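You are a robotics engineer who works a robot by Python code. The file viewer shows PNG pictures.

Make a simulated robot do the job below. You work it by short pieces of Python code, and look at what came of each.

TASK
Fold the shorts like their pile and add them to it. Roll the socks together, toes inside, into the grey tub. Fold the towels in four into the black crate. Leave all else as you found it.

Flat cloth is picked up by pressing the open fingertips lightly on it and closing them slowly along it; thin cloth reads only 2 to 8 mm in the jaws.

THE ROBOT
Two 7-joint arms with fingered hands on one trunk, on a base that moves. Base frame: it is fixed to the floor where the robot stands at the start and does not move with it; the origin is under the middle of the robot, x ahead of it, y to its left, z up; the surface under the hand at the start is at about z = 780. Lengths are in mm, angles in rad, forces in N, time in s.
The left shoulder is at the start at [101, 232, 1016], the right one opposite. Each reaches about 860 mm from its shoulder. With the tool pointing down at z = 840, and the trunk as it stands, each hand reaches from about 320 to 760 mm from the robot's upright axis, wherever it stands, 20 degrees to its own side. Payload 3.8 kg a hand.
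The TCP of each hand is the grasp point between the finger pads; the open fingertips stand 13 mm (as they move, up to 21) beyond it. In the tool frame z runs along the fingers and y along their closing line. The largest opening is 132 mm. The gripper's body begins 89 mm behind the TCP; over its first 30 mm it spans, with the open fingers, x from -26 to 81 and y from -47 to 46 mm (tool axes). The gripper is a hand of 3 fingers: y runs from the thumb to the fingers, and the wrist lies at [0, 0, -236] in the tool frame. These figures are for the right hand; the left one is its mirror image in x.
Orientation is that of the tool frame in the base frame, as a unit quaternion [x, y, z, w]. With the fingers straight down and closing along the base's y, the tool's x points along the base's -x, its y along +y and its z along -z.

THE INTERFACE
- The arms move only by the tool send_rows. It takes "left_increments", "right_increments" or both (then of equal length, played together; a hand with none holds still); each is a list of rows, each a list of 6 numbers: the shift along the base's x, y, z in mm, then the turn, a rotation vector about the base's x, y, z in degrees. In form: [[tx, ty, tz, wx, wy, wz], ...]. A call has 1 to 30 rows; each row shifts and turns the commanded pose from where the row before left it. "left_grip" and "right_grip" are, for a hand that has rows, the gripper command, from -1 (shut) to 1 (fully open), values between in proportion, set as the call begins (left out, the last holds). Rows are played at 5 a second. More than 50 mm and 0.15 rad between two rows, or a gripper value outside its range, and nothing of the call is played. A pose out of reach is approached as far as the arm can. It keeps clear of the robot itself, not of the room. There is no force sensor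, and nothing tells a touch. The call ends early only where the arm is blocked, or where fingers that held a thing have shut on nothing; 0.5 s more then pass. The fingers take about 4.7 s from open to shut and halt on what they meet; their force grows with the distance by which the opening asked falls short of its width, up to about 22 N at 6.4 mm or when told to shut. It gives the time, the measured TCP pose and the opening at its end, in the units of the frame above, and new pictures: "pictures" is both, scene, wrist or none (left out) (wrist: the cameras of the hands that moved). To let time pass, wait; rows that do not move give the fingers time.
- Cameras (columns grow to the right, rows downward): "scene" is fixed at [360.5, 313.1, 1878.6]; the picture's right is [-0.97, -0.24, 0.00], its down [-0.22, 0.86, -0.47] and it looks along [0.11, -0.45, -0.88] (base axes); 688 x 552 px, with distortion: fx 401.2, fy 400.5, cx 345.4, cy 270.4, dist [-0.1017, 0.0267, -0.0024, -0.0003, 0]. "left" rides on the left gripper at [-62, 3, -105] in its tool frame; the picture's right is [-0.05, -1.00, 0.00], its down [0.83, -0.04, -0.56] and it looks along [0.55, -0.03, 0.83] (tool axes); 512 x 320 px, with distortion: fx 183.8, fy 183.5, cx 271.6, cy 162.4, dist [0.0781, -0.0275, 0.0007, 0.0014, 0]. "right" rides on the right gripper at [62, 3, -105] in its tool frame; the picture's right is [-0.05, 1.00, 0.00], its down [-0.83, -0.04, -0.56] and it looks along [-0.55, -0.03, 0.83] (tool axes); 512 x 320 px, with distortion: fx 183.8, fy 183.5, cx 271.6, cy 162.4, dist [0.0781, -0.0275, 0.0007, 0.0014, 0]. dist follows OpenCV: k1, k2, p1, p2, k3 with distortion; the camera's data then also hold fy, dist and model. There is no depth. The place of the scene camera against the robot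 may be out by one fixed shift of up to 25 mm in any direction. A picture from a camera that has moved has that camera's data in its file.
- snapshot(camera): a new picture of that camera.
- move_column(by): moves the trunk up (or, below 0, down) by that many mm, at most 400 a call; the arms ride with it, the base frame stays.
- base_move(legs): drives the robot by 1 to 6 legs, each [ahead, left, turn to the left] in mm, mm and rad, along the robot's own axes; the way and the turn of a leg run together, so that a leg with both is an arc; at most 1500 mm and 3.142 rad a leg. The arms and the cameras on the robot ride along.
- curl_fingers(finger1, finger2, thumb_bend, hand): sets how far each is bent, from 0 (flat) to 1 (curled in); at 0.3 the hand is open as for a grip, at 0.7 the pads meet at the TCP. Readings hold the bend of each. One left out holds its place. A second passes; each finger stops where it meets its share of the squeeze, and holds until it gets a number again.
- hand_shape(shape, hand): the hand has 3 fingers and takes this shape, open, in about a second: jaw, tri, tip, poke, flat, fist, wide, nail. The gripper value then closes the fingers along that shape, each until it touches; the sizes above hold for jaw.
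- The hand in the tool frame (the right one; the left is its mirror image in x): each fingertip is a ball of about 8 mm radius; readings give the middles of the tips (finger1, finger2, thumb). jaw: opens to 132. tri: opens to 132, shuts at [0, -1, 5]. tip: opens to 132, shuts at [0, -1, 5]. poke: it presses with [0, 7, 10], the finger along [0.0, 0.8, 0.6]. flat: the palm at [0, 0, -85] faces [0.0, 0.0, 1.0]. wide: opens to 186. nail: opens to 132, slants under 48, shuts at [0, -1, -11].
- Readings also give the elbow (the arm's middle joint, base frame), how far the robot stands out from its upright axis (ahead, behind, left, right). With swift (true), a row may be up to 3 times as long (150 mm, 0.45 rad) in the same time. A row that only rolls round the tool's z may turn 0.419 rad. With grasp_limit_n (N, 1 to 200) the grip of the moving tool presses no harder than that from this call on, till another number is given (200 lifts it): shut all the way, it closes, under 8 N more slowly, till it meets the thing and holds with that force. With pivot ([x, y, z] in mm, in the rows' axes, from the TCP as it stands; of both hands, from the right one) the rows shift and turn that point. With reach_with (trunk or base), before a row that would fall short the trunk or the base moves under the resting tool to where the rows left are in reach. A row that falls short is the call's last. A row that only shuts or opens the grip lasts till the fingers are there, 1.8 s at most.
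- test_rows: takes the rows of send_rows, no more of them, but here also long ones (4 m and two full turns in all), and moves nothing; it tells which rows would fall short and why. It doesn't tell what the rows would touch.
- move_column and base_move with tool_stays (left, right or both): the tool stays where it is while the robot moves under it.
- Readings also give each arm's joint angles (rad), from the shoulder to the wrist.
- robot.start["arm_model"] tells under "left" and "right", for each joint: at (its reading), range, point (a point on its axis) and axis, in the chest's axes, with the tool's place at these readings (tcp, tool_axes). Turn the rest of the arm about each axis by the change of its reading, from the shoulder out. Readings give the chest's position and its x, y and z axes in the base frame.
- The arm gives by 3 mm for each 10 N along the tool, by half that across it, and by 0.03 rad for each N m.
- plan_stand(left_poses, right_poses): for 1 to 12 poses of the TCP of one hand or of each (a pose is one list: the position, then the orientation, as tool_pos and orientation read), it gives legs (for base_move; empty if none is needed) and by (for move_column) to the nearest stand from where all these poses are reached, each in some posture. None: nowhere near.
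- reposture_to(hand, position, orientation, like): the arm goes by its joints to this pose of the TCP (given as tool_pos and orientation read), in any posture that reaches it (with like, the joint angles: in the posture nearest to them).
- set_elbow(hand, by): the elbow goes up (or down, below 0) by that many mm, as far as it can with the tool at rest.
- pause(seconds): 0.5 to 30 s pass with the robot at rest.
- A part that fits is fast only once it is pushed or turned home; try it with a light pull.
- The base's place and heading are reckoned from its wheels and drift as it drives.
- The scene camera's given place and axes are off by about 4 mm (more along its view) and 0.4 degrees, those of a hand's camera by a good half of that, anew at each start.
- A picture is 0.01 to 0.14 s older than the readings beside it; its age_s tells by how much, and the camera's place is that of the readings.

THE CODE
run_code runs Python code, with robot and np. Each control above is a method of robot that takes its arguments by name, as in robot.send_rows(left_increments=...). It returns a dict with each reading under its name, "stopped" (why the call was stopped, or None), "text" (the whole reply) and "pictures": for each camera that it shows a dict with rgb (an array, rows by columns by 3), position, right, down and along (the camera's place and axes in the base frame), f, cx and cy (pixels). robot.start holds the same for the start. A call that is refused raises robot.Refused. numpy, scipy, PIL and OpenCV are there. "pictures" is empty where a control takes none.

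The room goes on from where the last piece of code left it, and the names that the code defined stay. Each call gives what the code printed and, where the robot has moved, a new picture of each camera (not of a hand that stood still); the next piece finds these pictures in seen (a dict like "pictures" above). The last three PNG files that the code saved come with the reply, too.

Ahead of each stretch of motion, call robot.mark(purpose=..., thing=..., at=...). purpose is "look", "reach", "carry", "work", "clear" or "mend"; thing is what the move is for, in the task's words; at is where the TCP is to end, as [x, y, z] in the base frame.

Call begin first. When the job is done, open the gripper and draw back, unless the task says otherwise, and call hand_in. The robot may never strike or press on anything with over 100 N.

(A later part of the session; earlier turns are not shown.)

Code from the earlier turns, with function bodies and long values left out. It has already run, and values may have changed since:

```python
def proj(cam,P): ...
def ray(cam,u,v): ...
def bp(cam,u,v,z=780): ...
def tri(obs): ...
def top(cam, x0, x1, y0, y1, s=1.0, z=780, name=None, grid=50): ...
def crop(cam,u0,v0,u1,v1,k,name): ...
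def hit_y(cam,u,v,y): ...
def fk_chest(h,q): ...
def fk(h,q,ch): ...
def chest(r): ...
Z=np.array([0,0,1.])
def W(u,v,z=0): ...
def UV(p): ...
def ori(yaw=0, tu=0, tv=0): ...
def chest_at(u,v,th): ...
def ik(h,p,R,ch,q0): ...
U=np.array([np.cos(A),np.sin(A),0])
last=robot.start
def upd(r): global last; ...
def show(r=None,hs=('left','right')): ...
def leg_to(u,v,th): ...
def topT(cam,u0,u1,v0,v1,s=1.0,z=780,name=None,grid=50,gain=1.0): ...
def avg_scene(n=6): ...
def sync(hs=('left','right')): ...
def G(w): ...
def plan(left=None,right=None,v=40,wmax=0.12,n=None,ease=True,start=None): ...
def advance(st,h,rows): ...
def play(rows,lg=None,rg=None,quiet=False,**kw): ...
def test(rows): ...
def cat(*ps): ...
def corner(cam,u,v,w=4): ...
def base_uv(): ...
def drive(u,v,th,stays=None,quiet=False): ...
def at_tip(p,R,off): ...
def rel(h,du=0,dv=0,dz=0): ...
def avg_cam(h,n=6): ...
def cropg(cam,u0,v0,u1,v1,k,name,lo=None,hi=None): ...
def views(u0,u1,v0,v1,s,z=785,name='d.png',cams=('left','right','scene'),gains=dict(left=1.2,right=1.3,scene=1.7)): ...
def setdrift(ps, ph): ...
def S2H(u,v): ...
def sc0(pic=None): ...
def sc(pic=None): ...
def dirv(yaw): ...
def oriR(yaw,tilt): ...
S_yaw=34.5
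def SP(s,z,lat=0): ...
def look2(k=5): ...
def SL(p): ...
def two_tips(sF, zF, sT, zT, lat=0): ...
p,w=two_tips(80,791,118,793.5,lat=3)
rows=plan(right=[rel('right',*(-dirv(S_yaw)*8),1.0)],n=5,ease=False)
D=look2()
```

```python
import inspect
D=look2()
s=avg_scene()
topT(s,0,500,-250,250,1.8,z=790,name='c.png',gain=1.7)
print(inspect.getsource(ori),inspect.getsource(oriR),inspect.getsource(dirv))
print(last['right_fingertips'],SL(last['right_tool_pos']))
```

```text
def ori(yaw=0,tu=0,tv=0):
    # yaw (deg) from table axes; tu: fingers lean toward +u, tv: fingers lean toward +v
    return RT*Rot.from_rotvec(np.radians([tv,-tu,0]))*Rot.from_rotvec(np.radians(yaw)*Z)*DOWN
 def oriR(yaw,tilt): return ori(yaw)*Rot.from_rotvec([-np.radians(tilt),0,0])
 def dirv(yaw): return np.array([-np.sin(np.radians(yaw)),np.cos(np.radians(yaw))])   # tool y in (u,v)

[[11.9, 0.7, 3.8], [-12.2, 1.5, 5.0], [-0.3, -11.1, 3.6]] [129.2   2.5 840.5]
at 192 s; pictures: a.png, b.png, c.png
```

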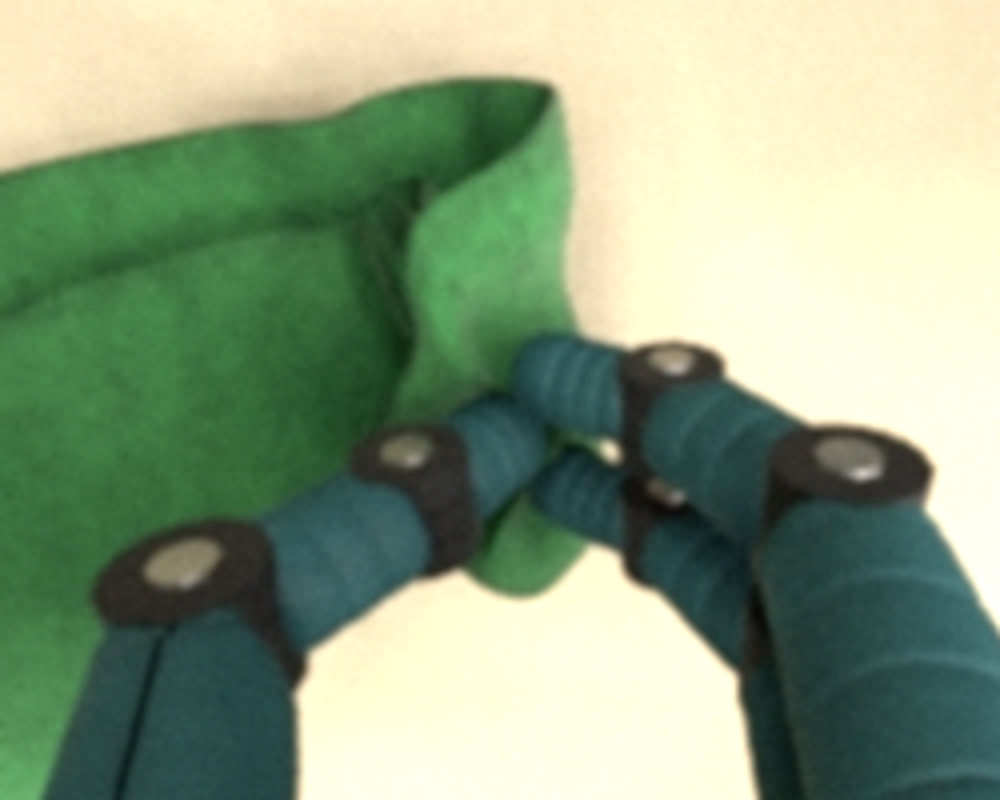

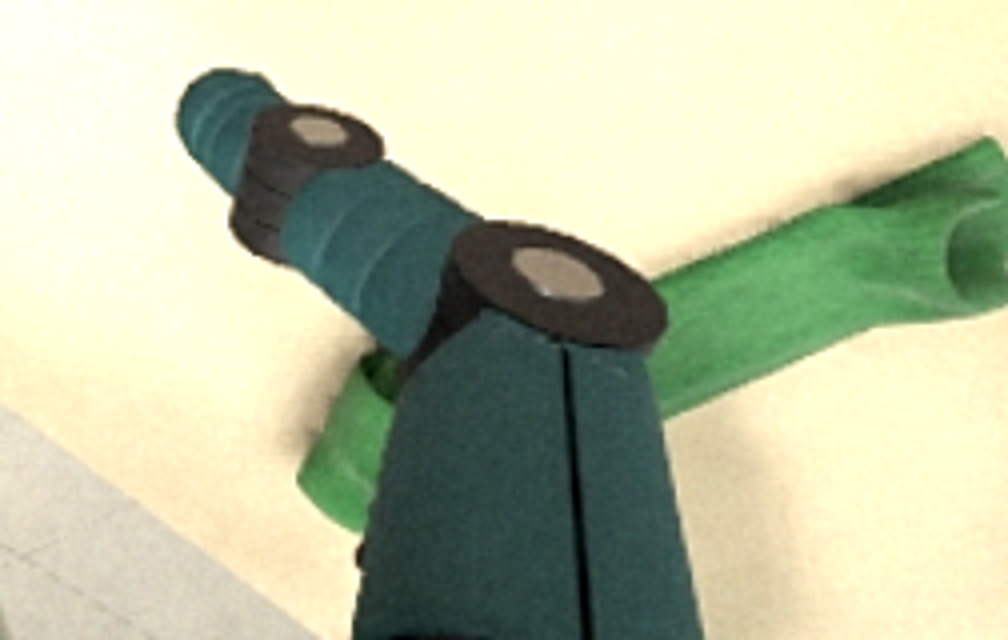

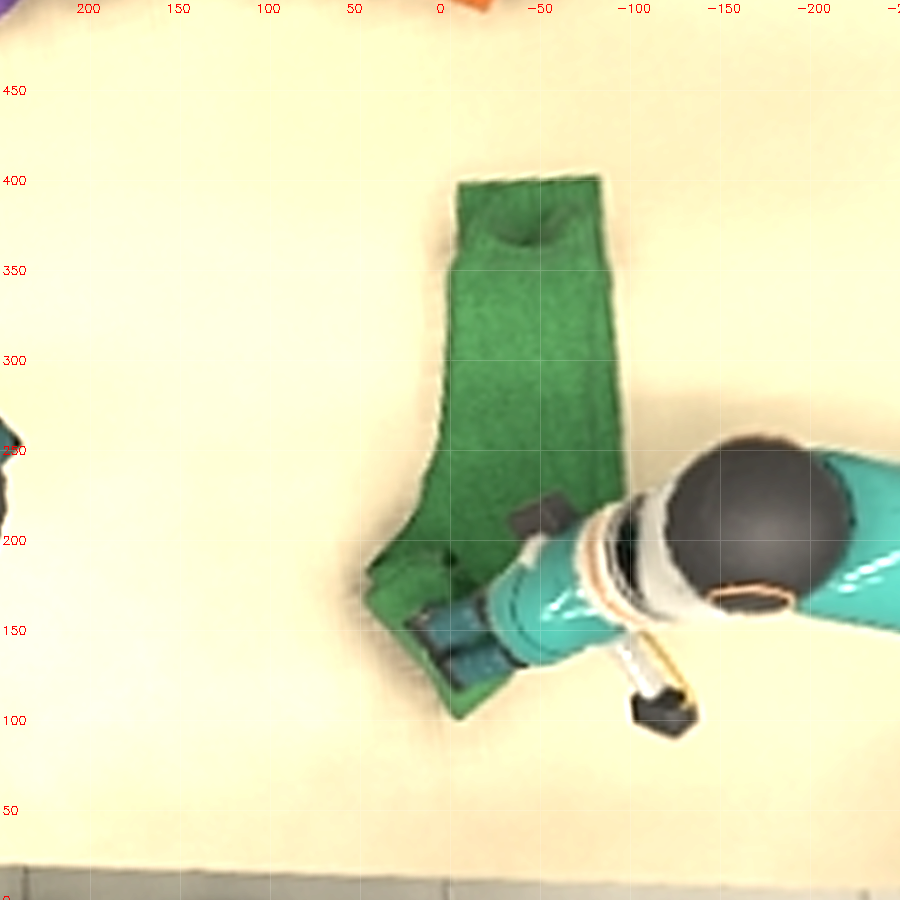

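```python
robot.mark(purpose='work',thing='socks',at=SP(168,822,3).tolist())
rows=plan(right=[(SP(150,835,3),oriR(S_yaw,32)),(SP(168,822,3),oriR(S_yaw,42))],v=12,wmax=.08)
t=test(rows);print(t if 'every row is in reach' not in str(t) else 'ok')
r=play(rows)
D=look2()
topT(avg_scene(),0,500,-250,250,1.8,z=790,name='c.png',gain=1.7)
```

```text
ok
t=194.2 N=7 right uvz=[172.7 -17.8 822.7] err=[-0.9  0.9  0.7] [0.1 0.  0.2] w=0.0 q=[ 1.76  1.3  -1.13  1.92  2.26 -1.27 -1.26] tips=[[11.9, 0.7, 3.8], [-12.2, 1.5, 5.0], [-0.3, -11.1, 3.6]]
at 194 s; pictures: scene, right, a.png, b.png, c.png
```

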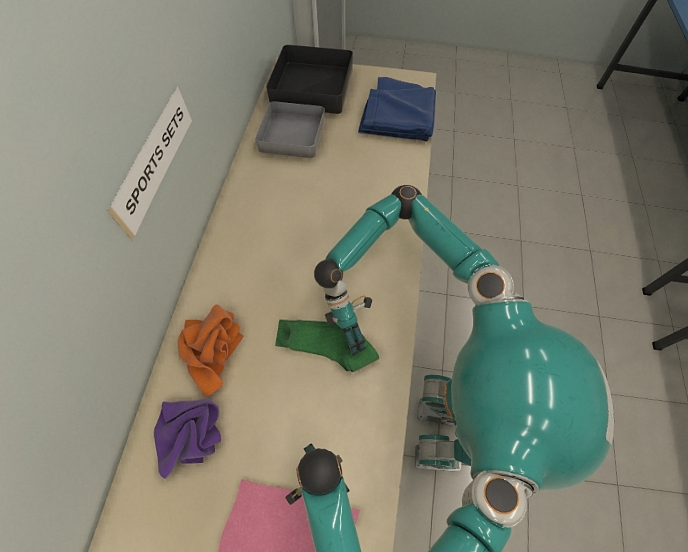

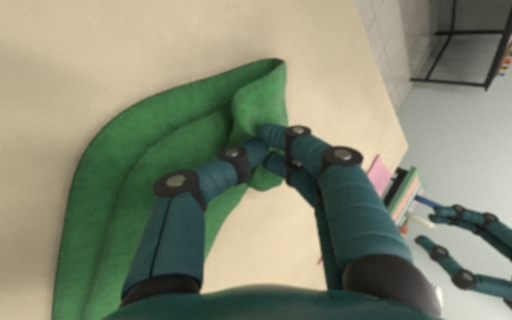

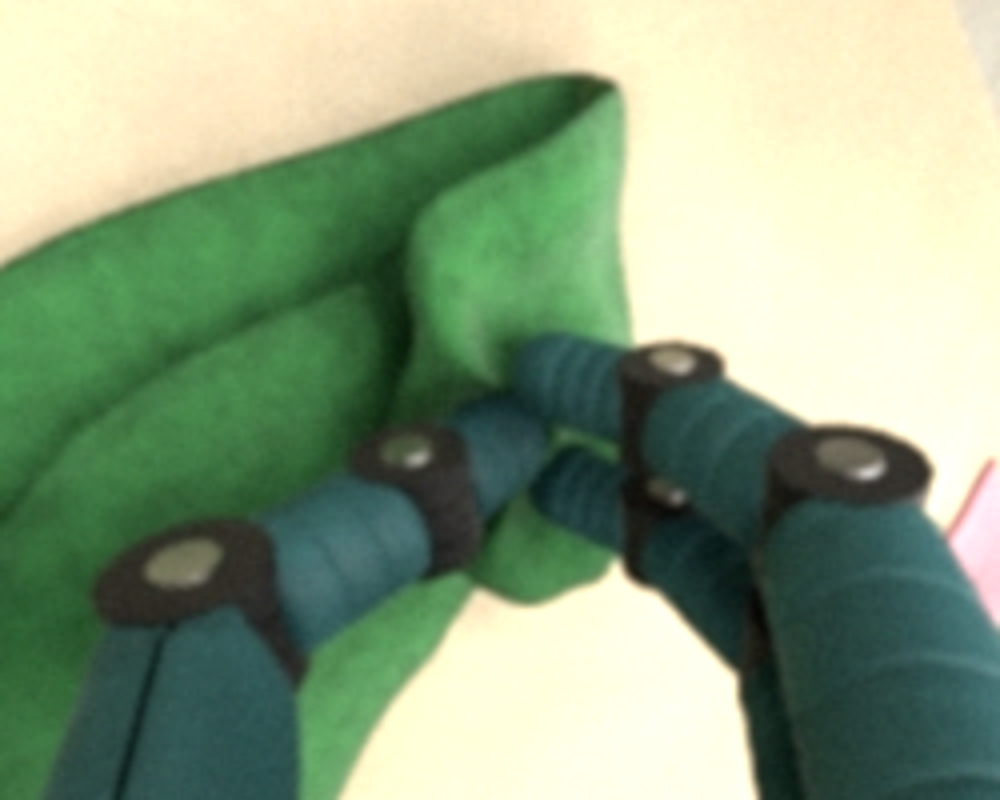

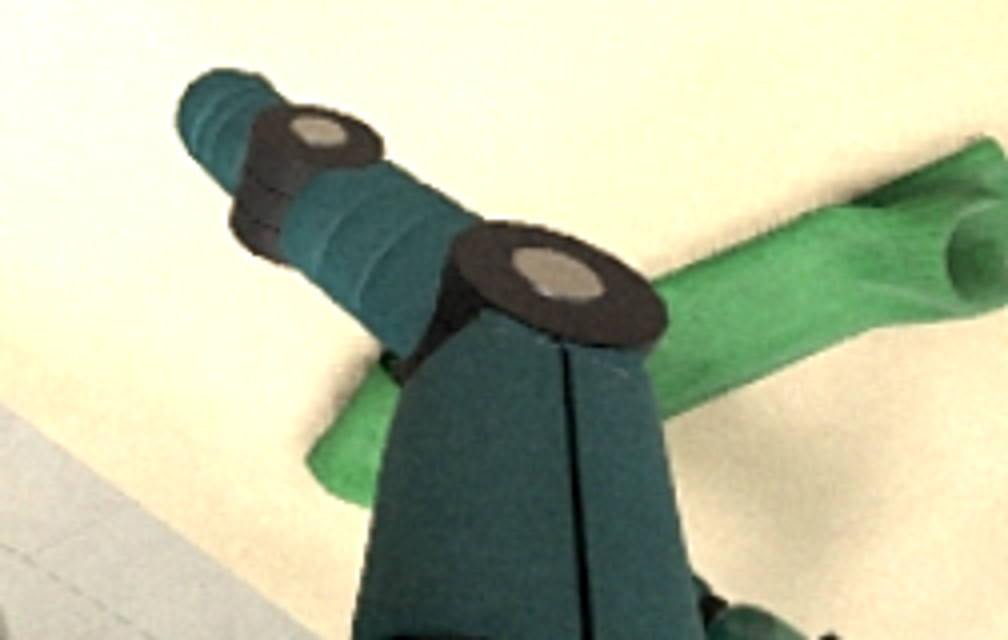

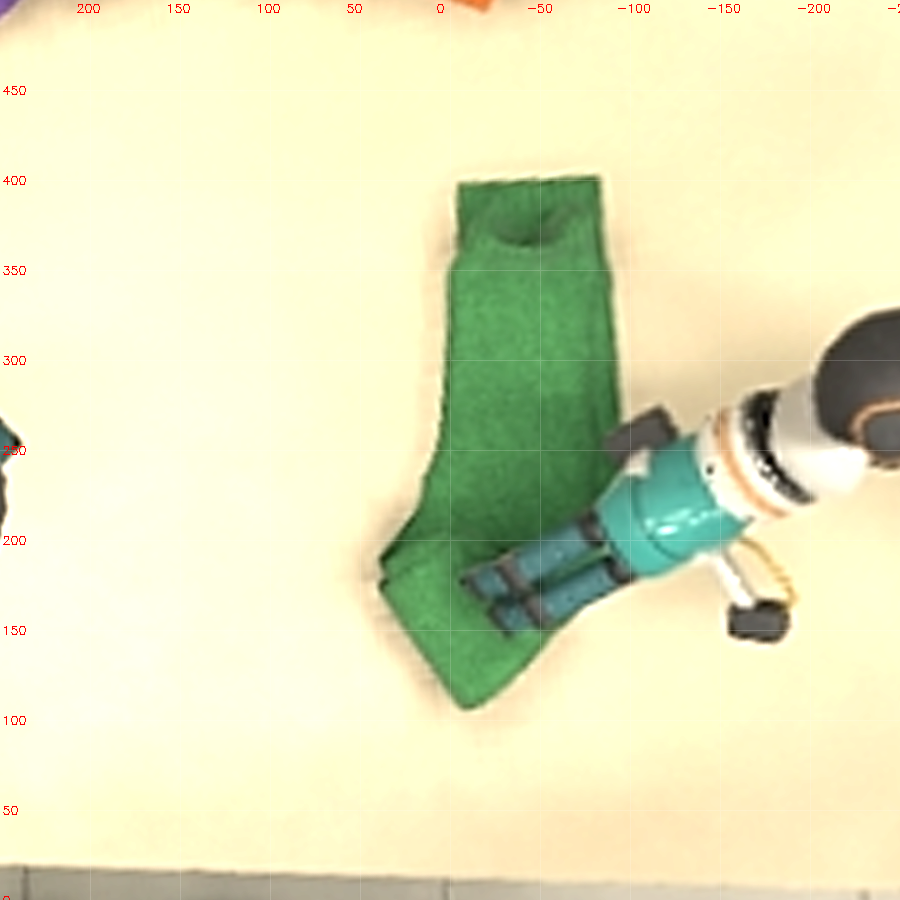

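```python
r=play(plan(right=[(SP(178,821,3),oriR(S_yaw,35)),(SP(190,818,3),oriR(S_yaw,24))],n=3,ease=False),rg=26)
r=play(plan(right=[(SP(190,840,3),oriR(S_yaw+3,14)),(SP(170,862,3),oriR(S_yaw+8,2))],v=16,wmax=.1))
D=look2()
views(50,420,-150,120,2.0,z=795,name='c.png',cams=('right','scene'))
```

```text
t=195.3 N=3 right uvz=[184.9 -36.6 818.9] err=[-1.2  0.3  0.9] [-0.   0.1  0.2] w=25.5 q=[ 1.9   1.28 -1.18  2.    2.02 -1.36 -1.05] tips=[[12.1, 21.4, 5.0], [-11.5, 21.6, 5.7], [-0.4, -22.4, 3.7]]
t=196.9 N=6 right uvz=[173.1 -20.  862.7] err=[-1.6  0.4  0.7] [-0.2 -0.2 -0.2] w=25.5 q=[ 2.17  1.12 -1.24  2.12  1.85 -1.59 -0.81] tips=[[12.1, 21.4, 5.0], [-11.5, 21.6, 5.7], [-0.4, -22.4, 3.7]]
at 197 s; pictures: scene, right, a.png, b.png, c.png
```

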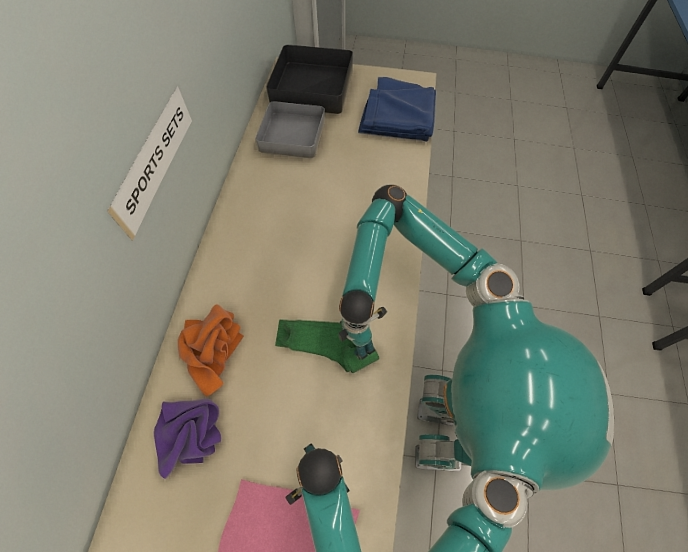

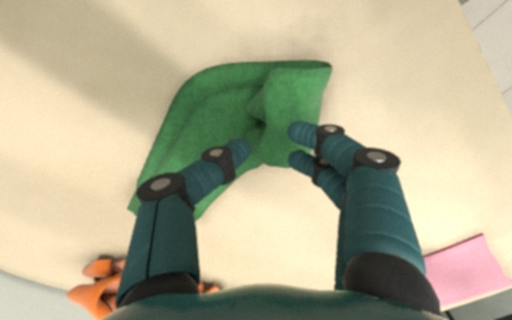

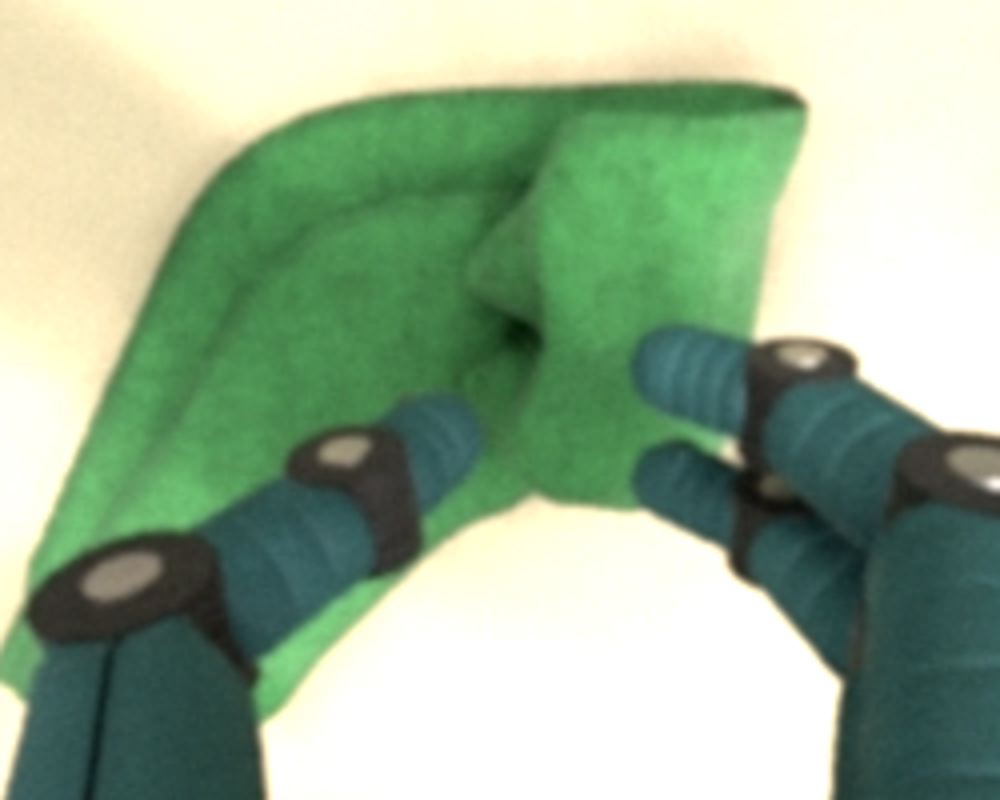

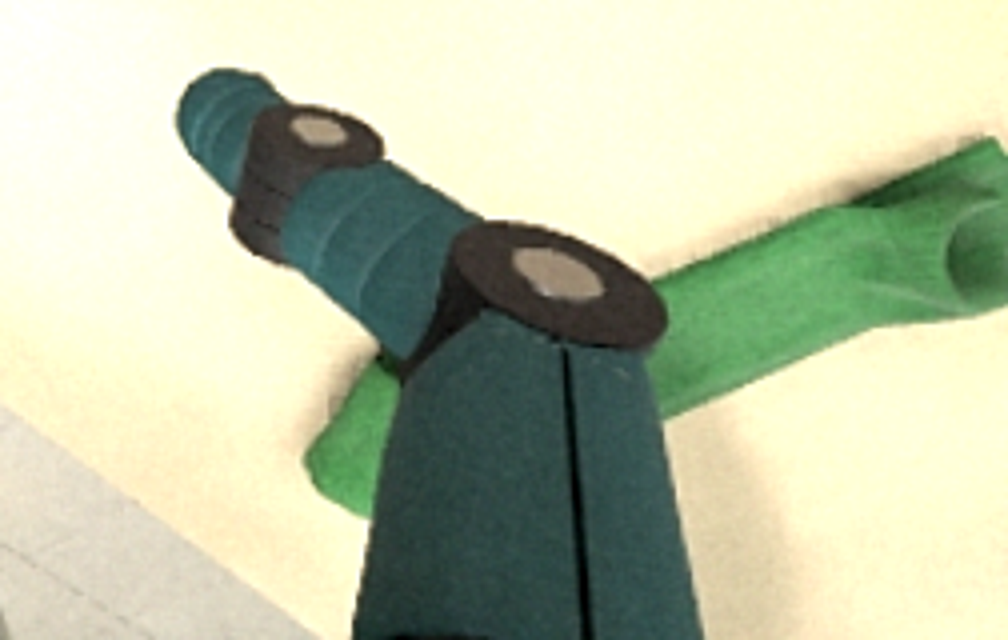

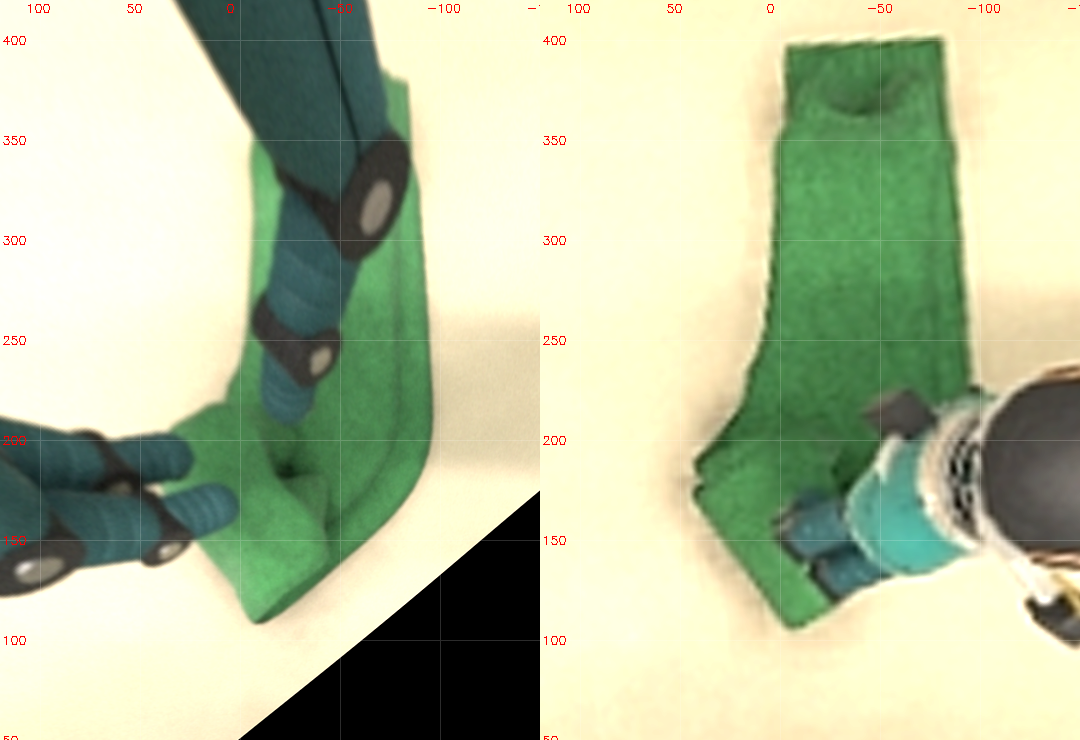

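```python
P,op=two_tips(113,790,157,798,2);print(op,SL(P[0]))
robot.mark(purpose='work',thing='socks',at=P[0].tolist())
rows=plan(right=[(P[0]+38*Z+W(2,-3,0)-W(0,0,0),P[1]),(P[0]+12*Z,P[1]),P],v=16,wmax=.1)
t=test(rows);print(t if 'every row is in reach' not in str(t) else 'ok')
r=play(rows,rg=op)
D=look2()
```

```text
27.221359549995796 [133.7   2.  798.4]
ok
t=198.8 N=7 right uvz=[152.1  10.  800.3] err=[-1.2  1.   1.9] [-0.  -0.1  0. ] w=27.3 q=[ 2.21  0.88 -1.42  2.2   1.63 -1.61 -0.38] tips=[[11.6, 22.2, 5.0], [-11.5, 21.6, 5.7], [-0.1, -22.3, 3.5]]
at 199 s; pictures: scene, right, a.png, b.png
```

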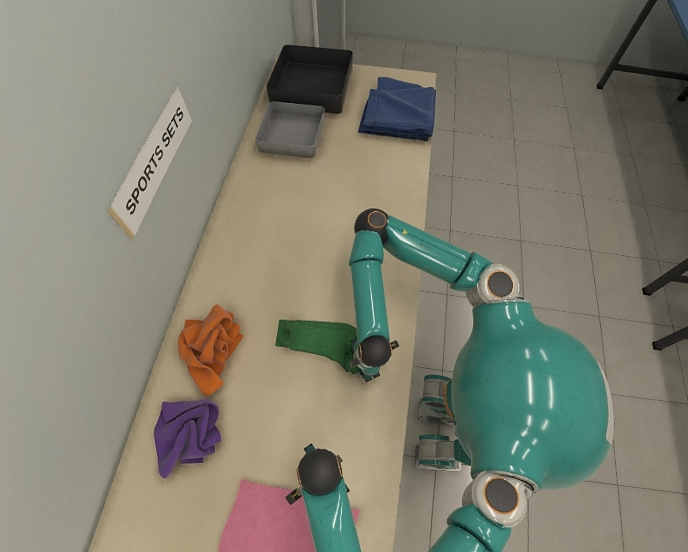

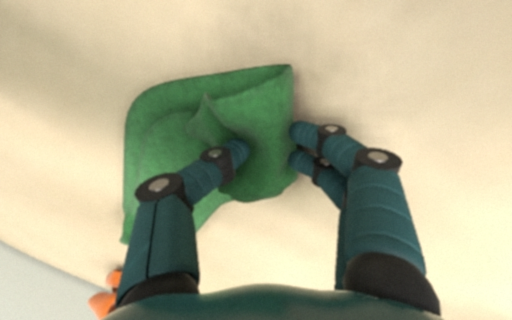

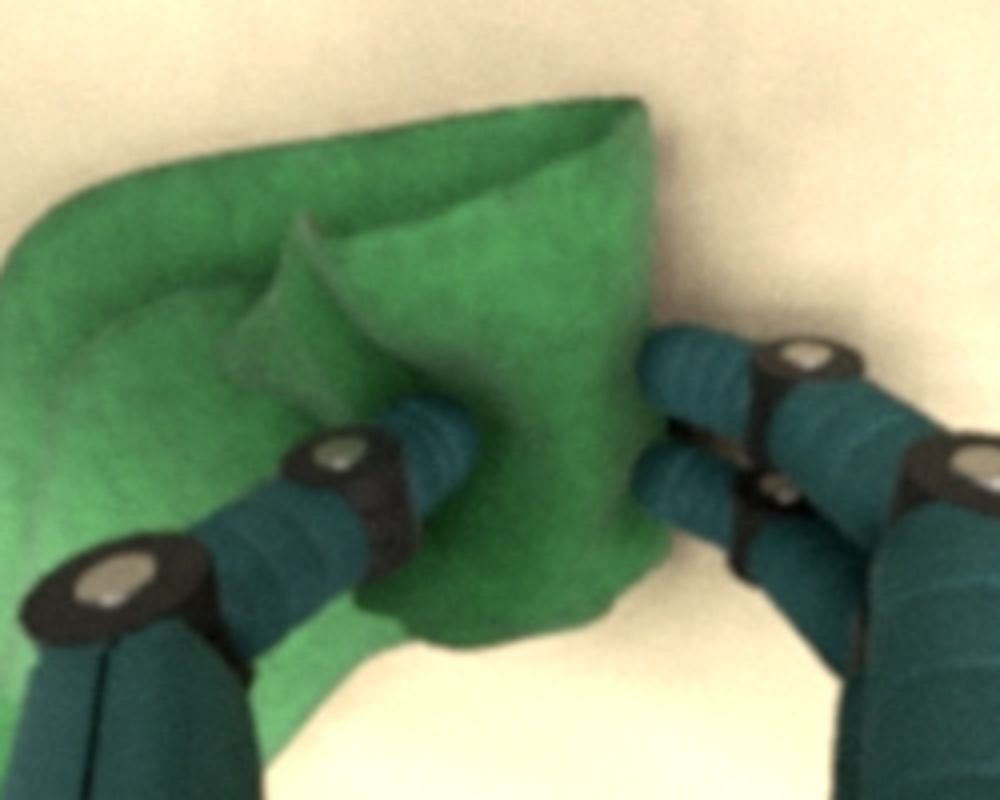

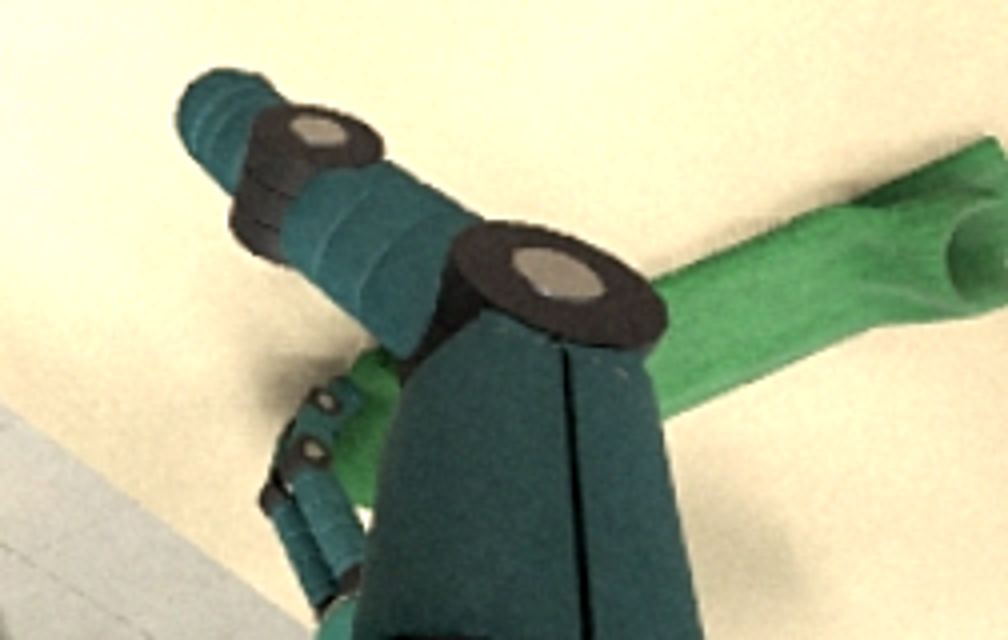

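```python
r=play(plan(right=[(SP(139,797.2,2),None)],n=6,ease=False),rg=0,grasp_limit_n=16)
r=play(plan(right=[(SP(146,815,3),oriR(S_yaw+4,0)),(SP(160,830,6),oriR(S_yaw+10,12))],v=11,wmax=.08))
D=look2()
topT(avg_scene(),50,450,-200,150,2.2,z=790,name='c.png',gain=1.7)
```

```text
t=201.9 N=6 right uvz=[155.1   5.9 799.9] err=[-1.3  1.3  2.7] [-0.  -0.1  0.1] w=5.3 q=[ 2.2   0.89 -1.42  2.2   1.62 -1.61 -0.4 ] tips=[[12.2, 3.6, 5.3], [-12.2, 2.3, 4.9], [0.1, -17.9, 3.9]]
t=203.7 N=7 right uvz=[170.4  -9.9 830.9] err=[-1.2  0.6  0.9] [-0.1 -0.   0.1] w=5.1 q=[ 2.06  1.14 -1.23  2.07  1.89 -1.47 -0.95] tips=[[12.2, 3.6, 5.3], [-12.2, 2.3, 4.9], [0.1, -17.3, 3.3]]
at 204 s; pictures: scene, right, a.png, b.png, c.png
```

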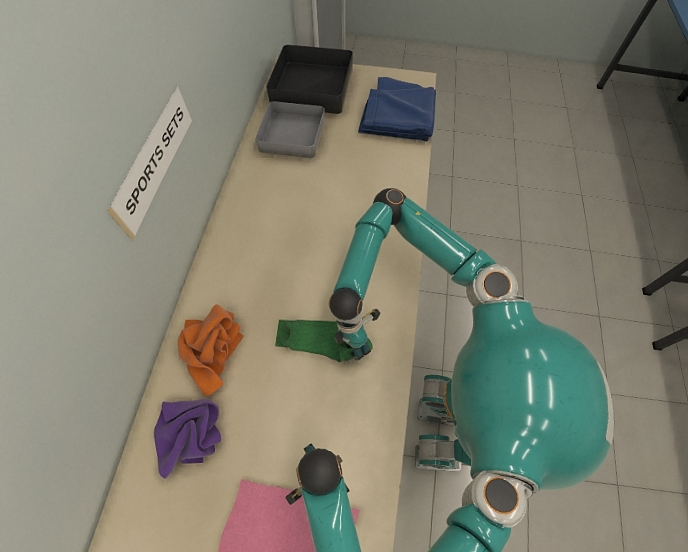

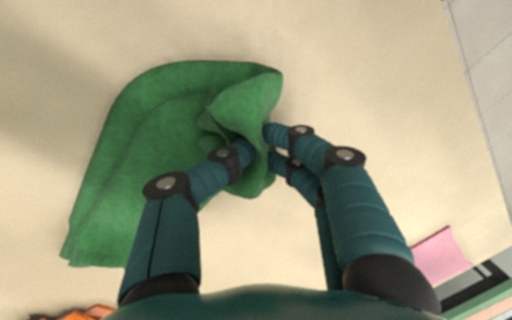

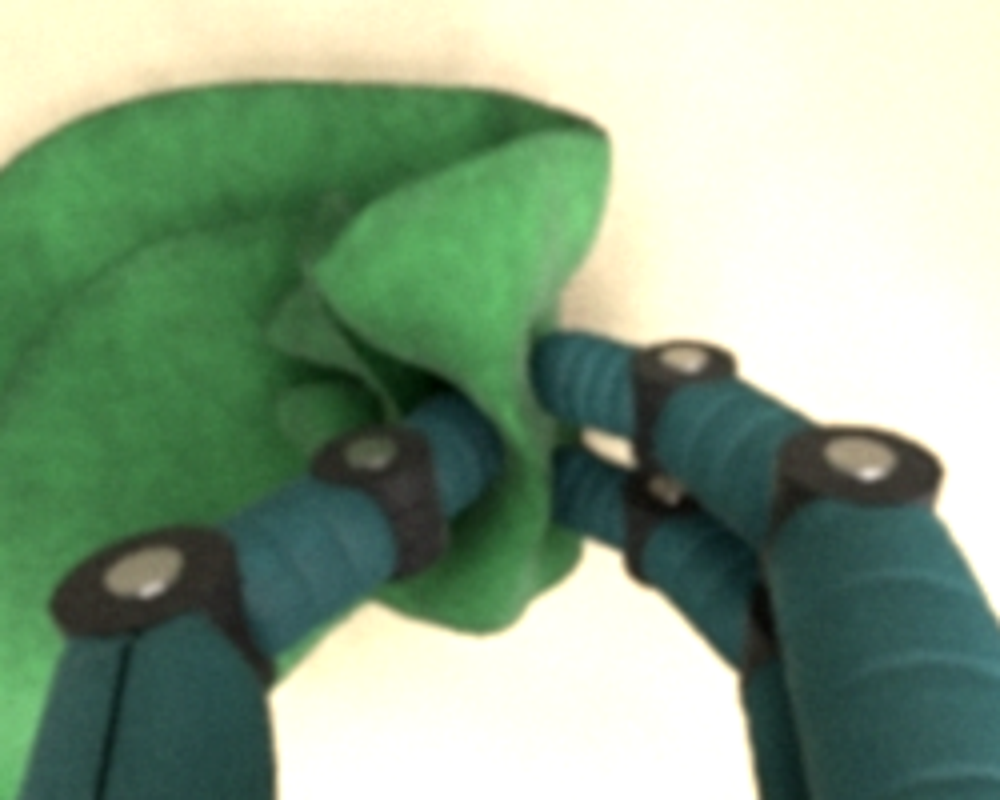

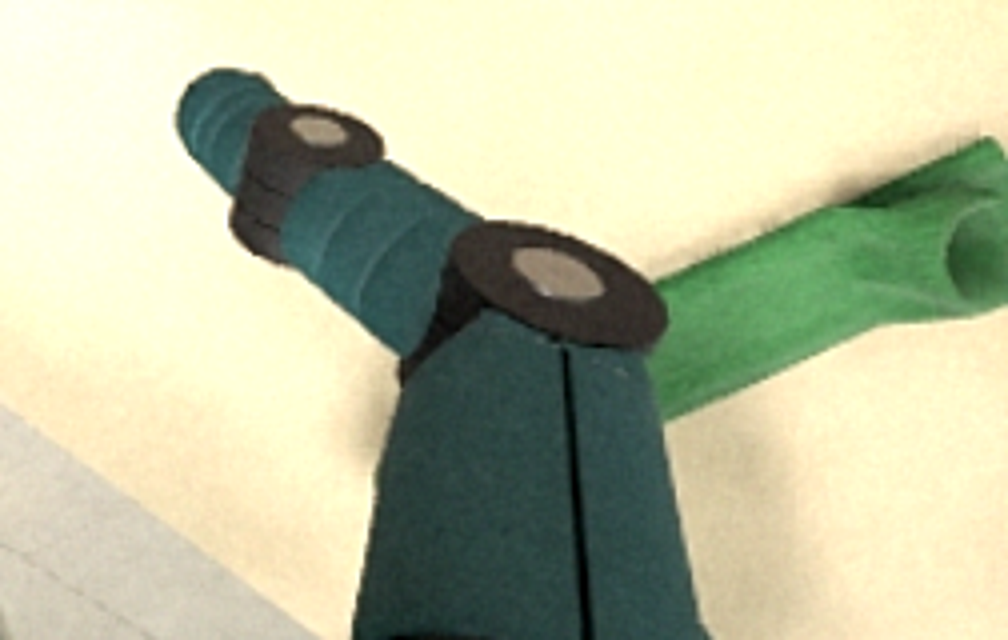

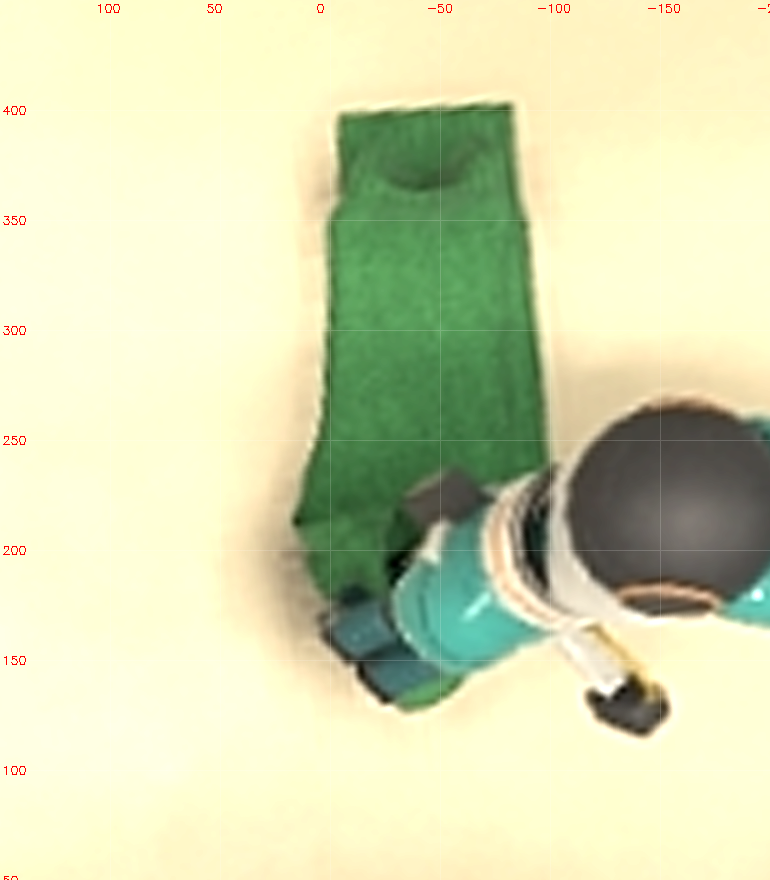

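```python
robot.mark(purpose='work',thing='socks',at=W(208,-37,822).tolist())
rows=plan(right=[(W(188,-24,833),oriR(55,30)),(W(208,-37,823),oriR(66,46))],v=11,wmax=.09)
t=test(rows);print(t if 'every row is in reach' not in str(t) else 'ok')
r=play(rows)
D=look2()
topT(avg_scene(),50,450,-200,150,2.2,z=790,name='c.png',gain=1.7)
```

```text
ok
t=206.1 N=10 right uvz=[207.3 -36.8 823.4] err=[-0.7  0.2  0.4] [ 0.1 -0.2  0.2] w=4.6 q=[ 1.87  1.   -1.18  1.44  2.3  -1.79 -1.78] tips=[[12.2, 3.6, 5.3], [-12.2, 2.3, 4.9], [-0.3, -16.3, 2.8]]
at 207 s; pictures: scene, right, a.png, b.png, c.png
```

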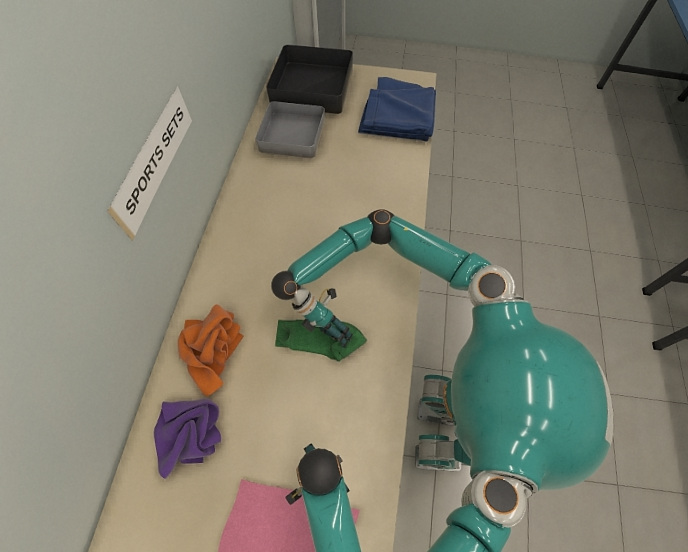

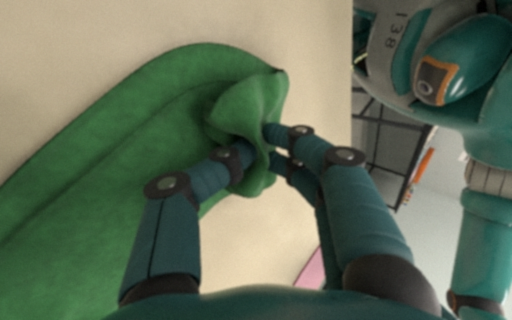

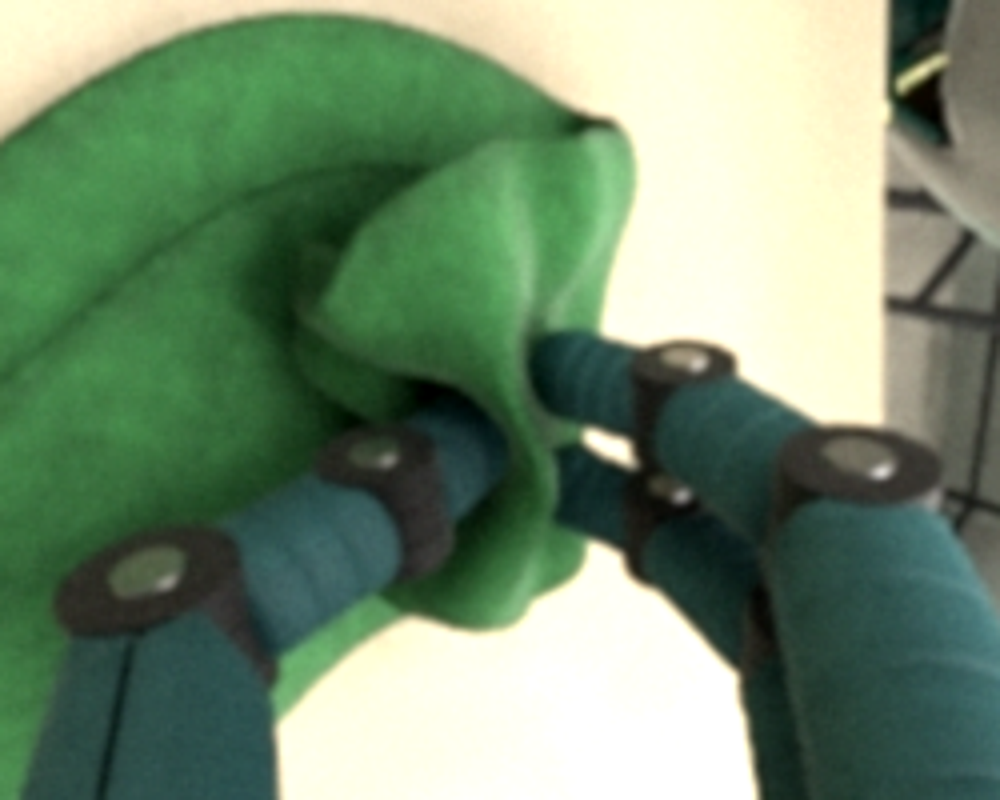

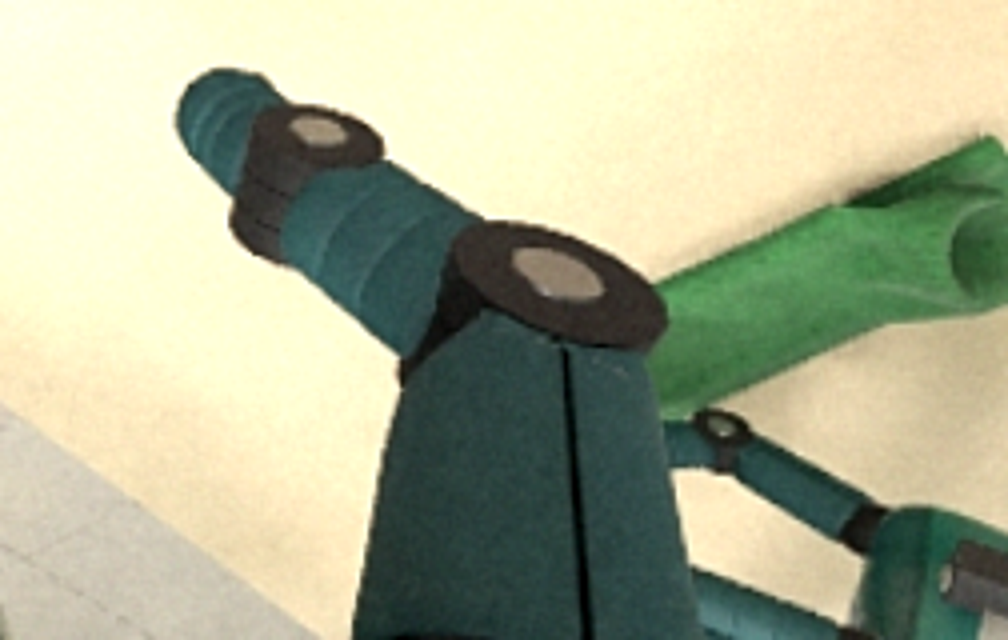

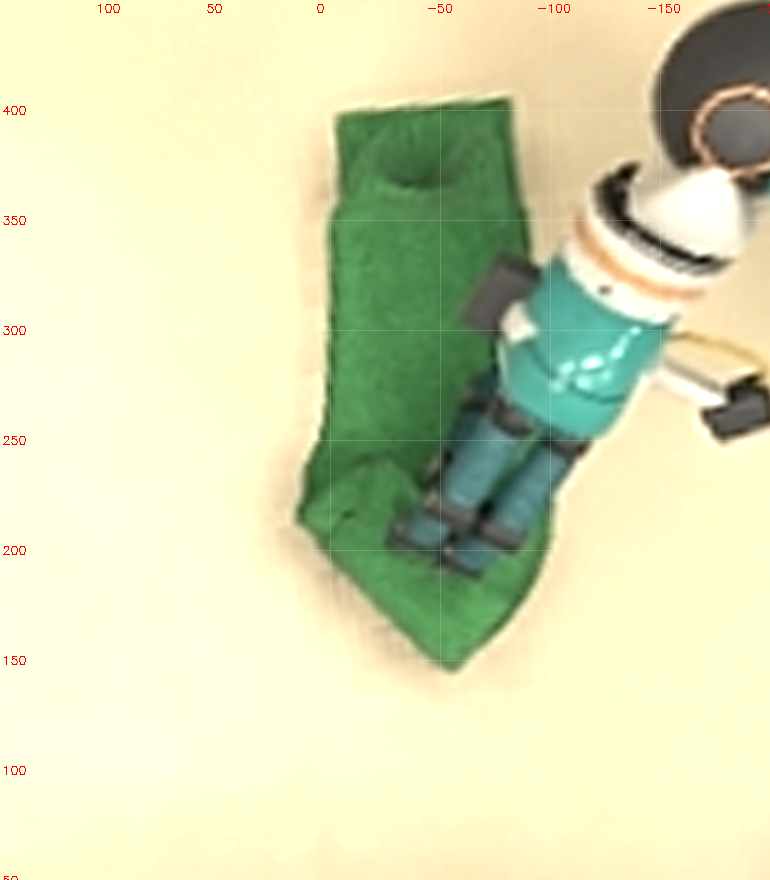

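```python
r=play(plan(right=[(W(219,-41,821),oriR(70,48))],n=3,ease=False),quiet=True)
r=play(plan(right=[(W(230,-45,820),oriR(70,38)),(W(244,-50,817),oriR(70,25))],n=3,ease=False),rg=28)
r=play(plan(right=[(W(244,-50,842),oriR(68,13)),(W(218,-42,868),oriR(66,0))],v=16,wmax=.1))
D=look2()
views(80,420,-150,90,2.2,z=795,name='c.png',cams=('right','scene'))
```

```text
t=213.6 N=3 right uvz=[243.  -48.9 817.8] err=[-1.   1.1  0.8] [-0.1  0.1 -0.2] w=31.5 q=[ 1.98  1.03 -1.23  1.55  2.04 -1.72 -1.79] tips=[[12.4, 23.1, 5.4], [-11.5, 24.2, 4.1], [-0.2, -23.5, 4.6]]
t=215.3 N=6 right uvz=[216.9 -41.6 868. ] err=[-1.1  0.4  0. ] [-0.2 -0.1 -0.1] w=30.6 q=[ 2.14  1.13 -1.22  2.    1.8  -1.66 -1.36] tips=[[12.6, 21.7, 4.9], [-12.1, 23.4, 4.7], [-0.2, -23.5, 4.6]]
at 216 s; pictures: scene, right, a.png, b.png, c.png
```

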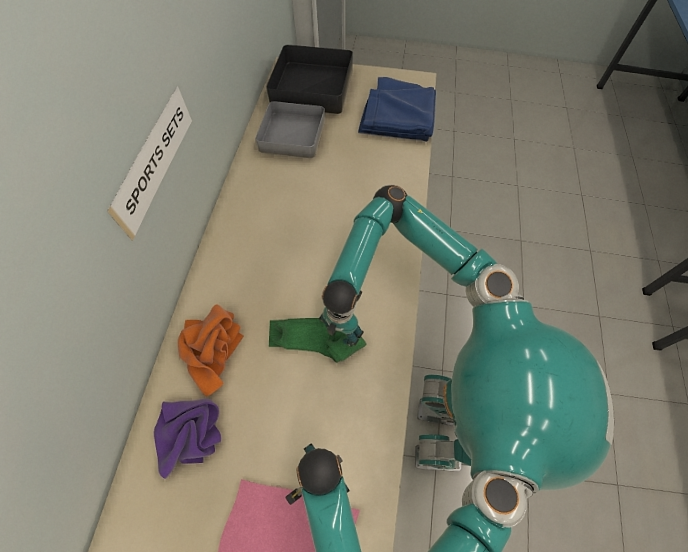

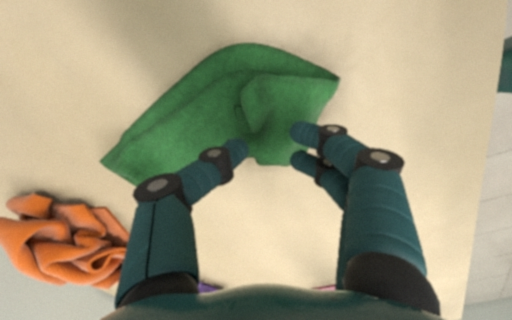

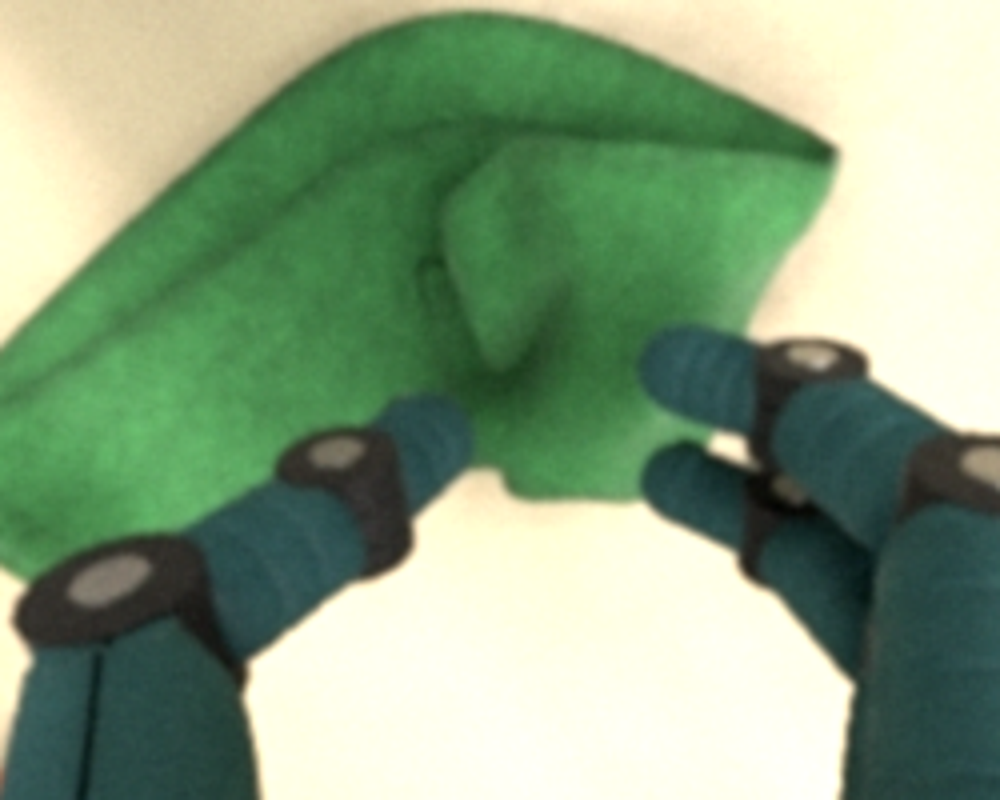

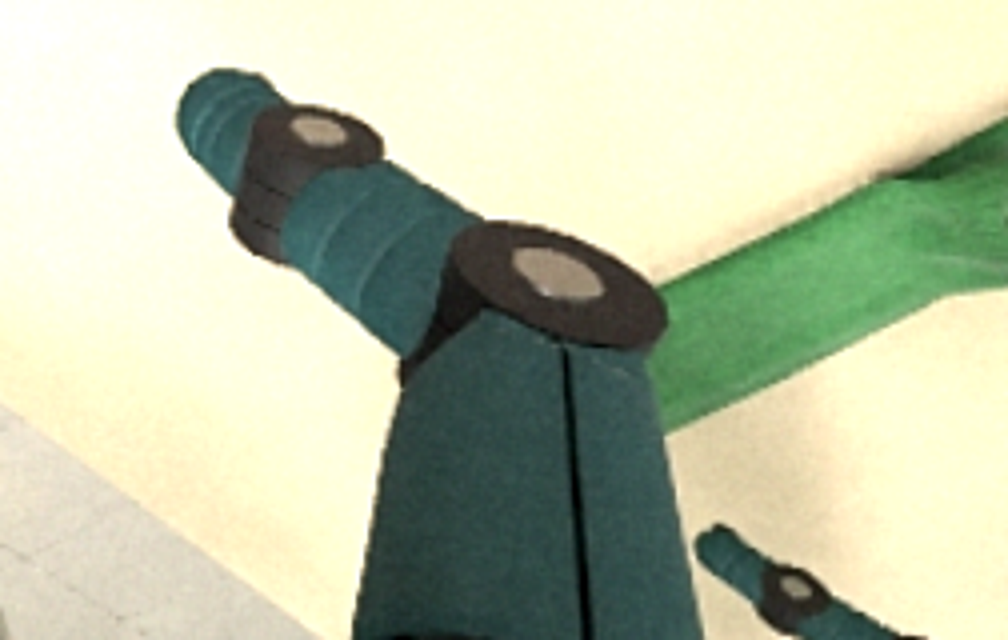

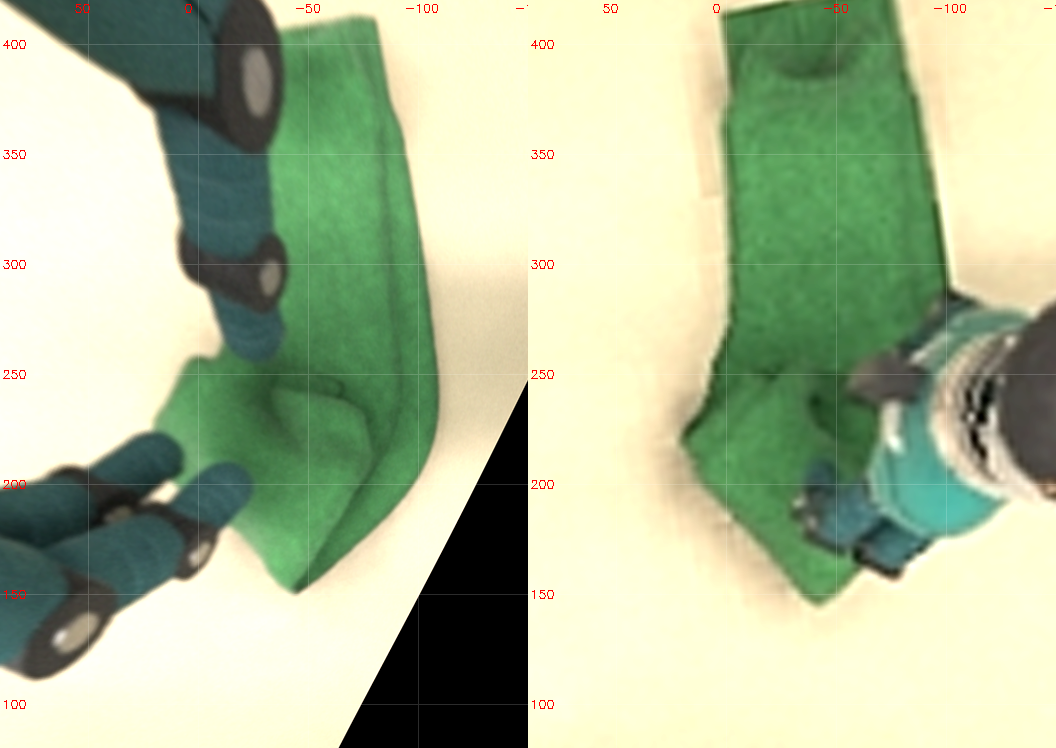

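```python
S_org=np.array([175.,-20.]);S_yaw=62
P,op=two_tips(-17,790,43,799,0);print(op,SL(P[0]))
robot.mark(purpose='work',thing='socks',at=P[0].tolist())
rows=plan(right=[(P[0]+42*Z+2*U,P[1]),(P[0]+12*Z,P[1]),P],v=16,wmax=.1)
t=test(rows);print(t if 'every row is in reach' not in str(t) else 'ok')
r=play(rows,rg=op)
D=look2()
```

```text
43.17124524847005 [ 11.8   0.  799. ]
ok
t=217.7 N=7 right uvz=[183.9 -24.7 799.3] err=[-1.5  0.9  0.3] [-0.2 -0.  -0.2] w=44.4 q=[ 2.11  1.05 -1.34  2.22  1.56 -1.58 -1.01] tips=[[12.3, 29.0, 4.4], [-11.7, 30.5, 4.7], [0.3, -30.8, 3.7]]
at 218 s; pictures: scene, right, a.png, b.png
```

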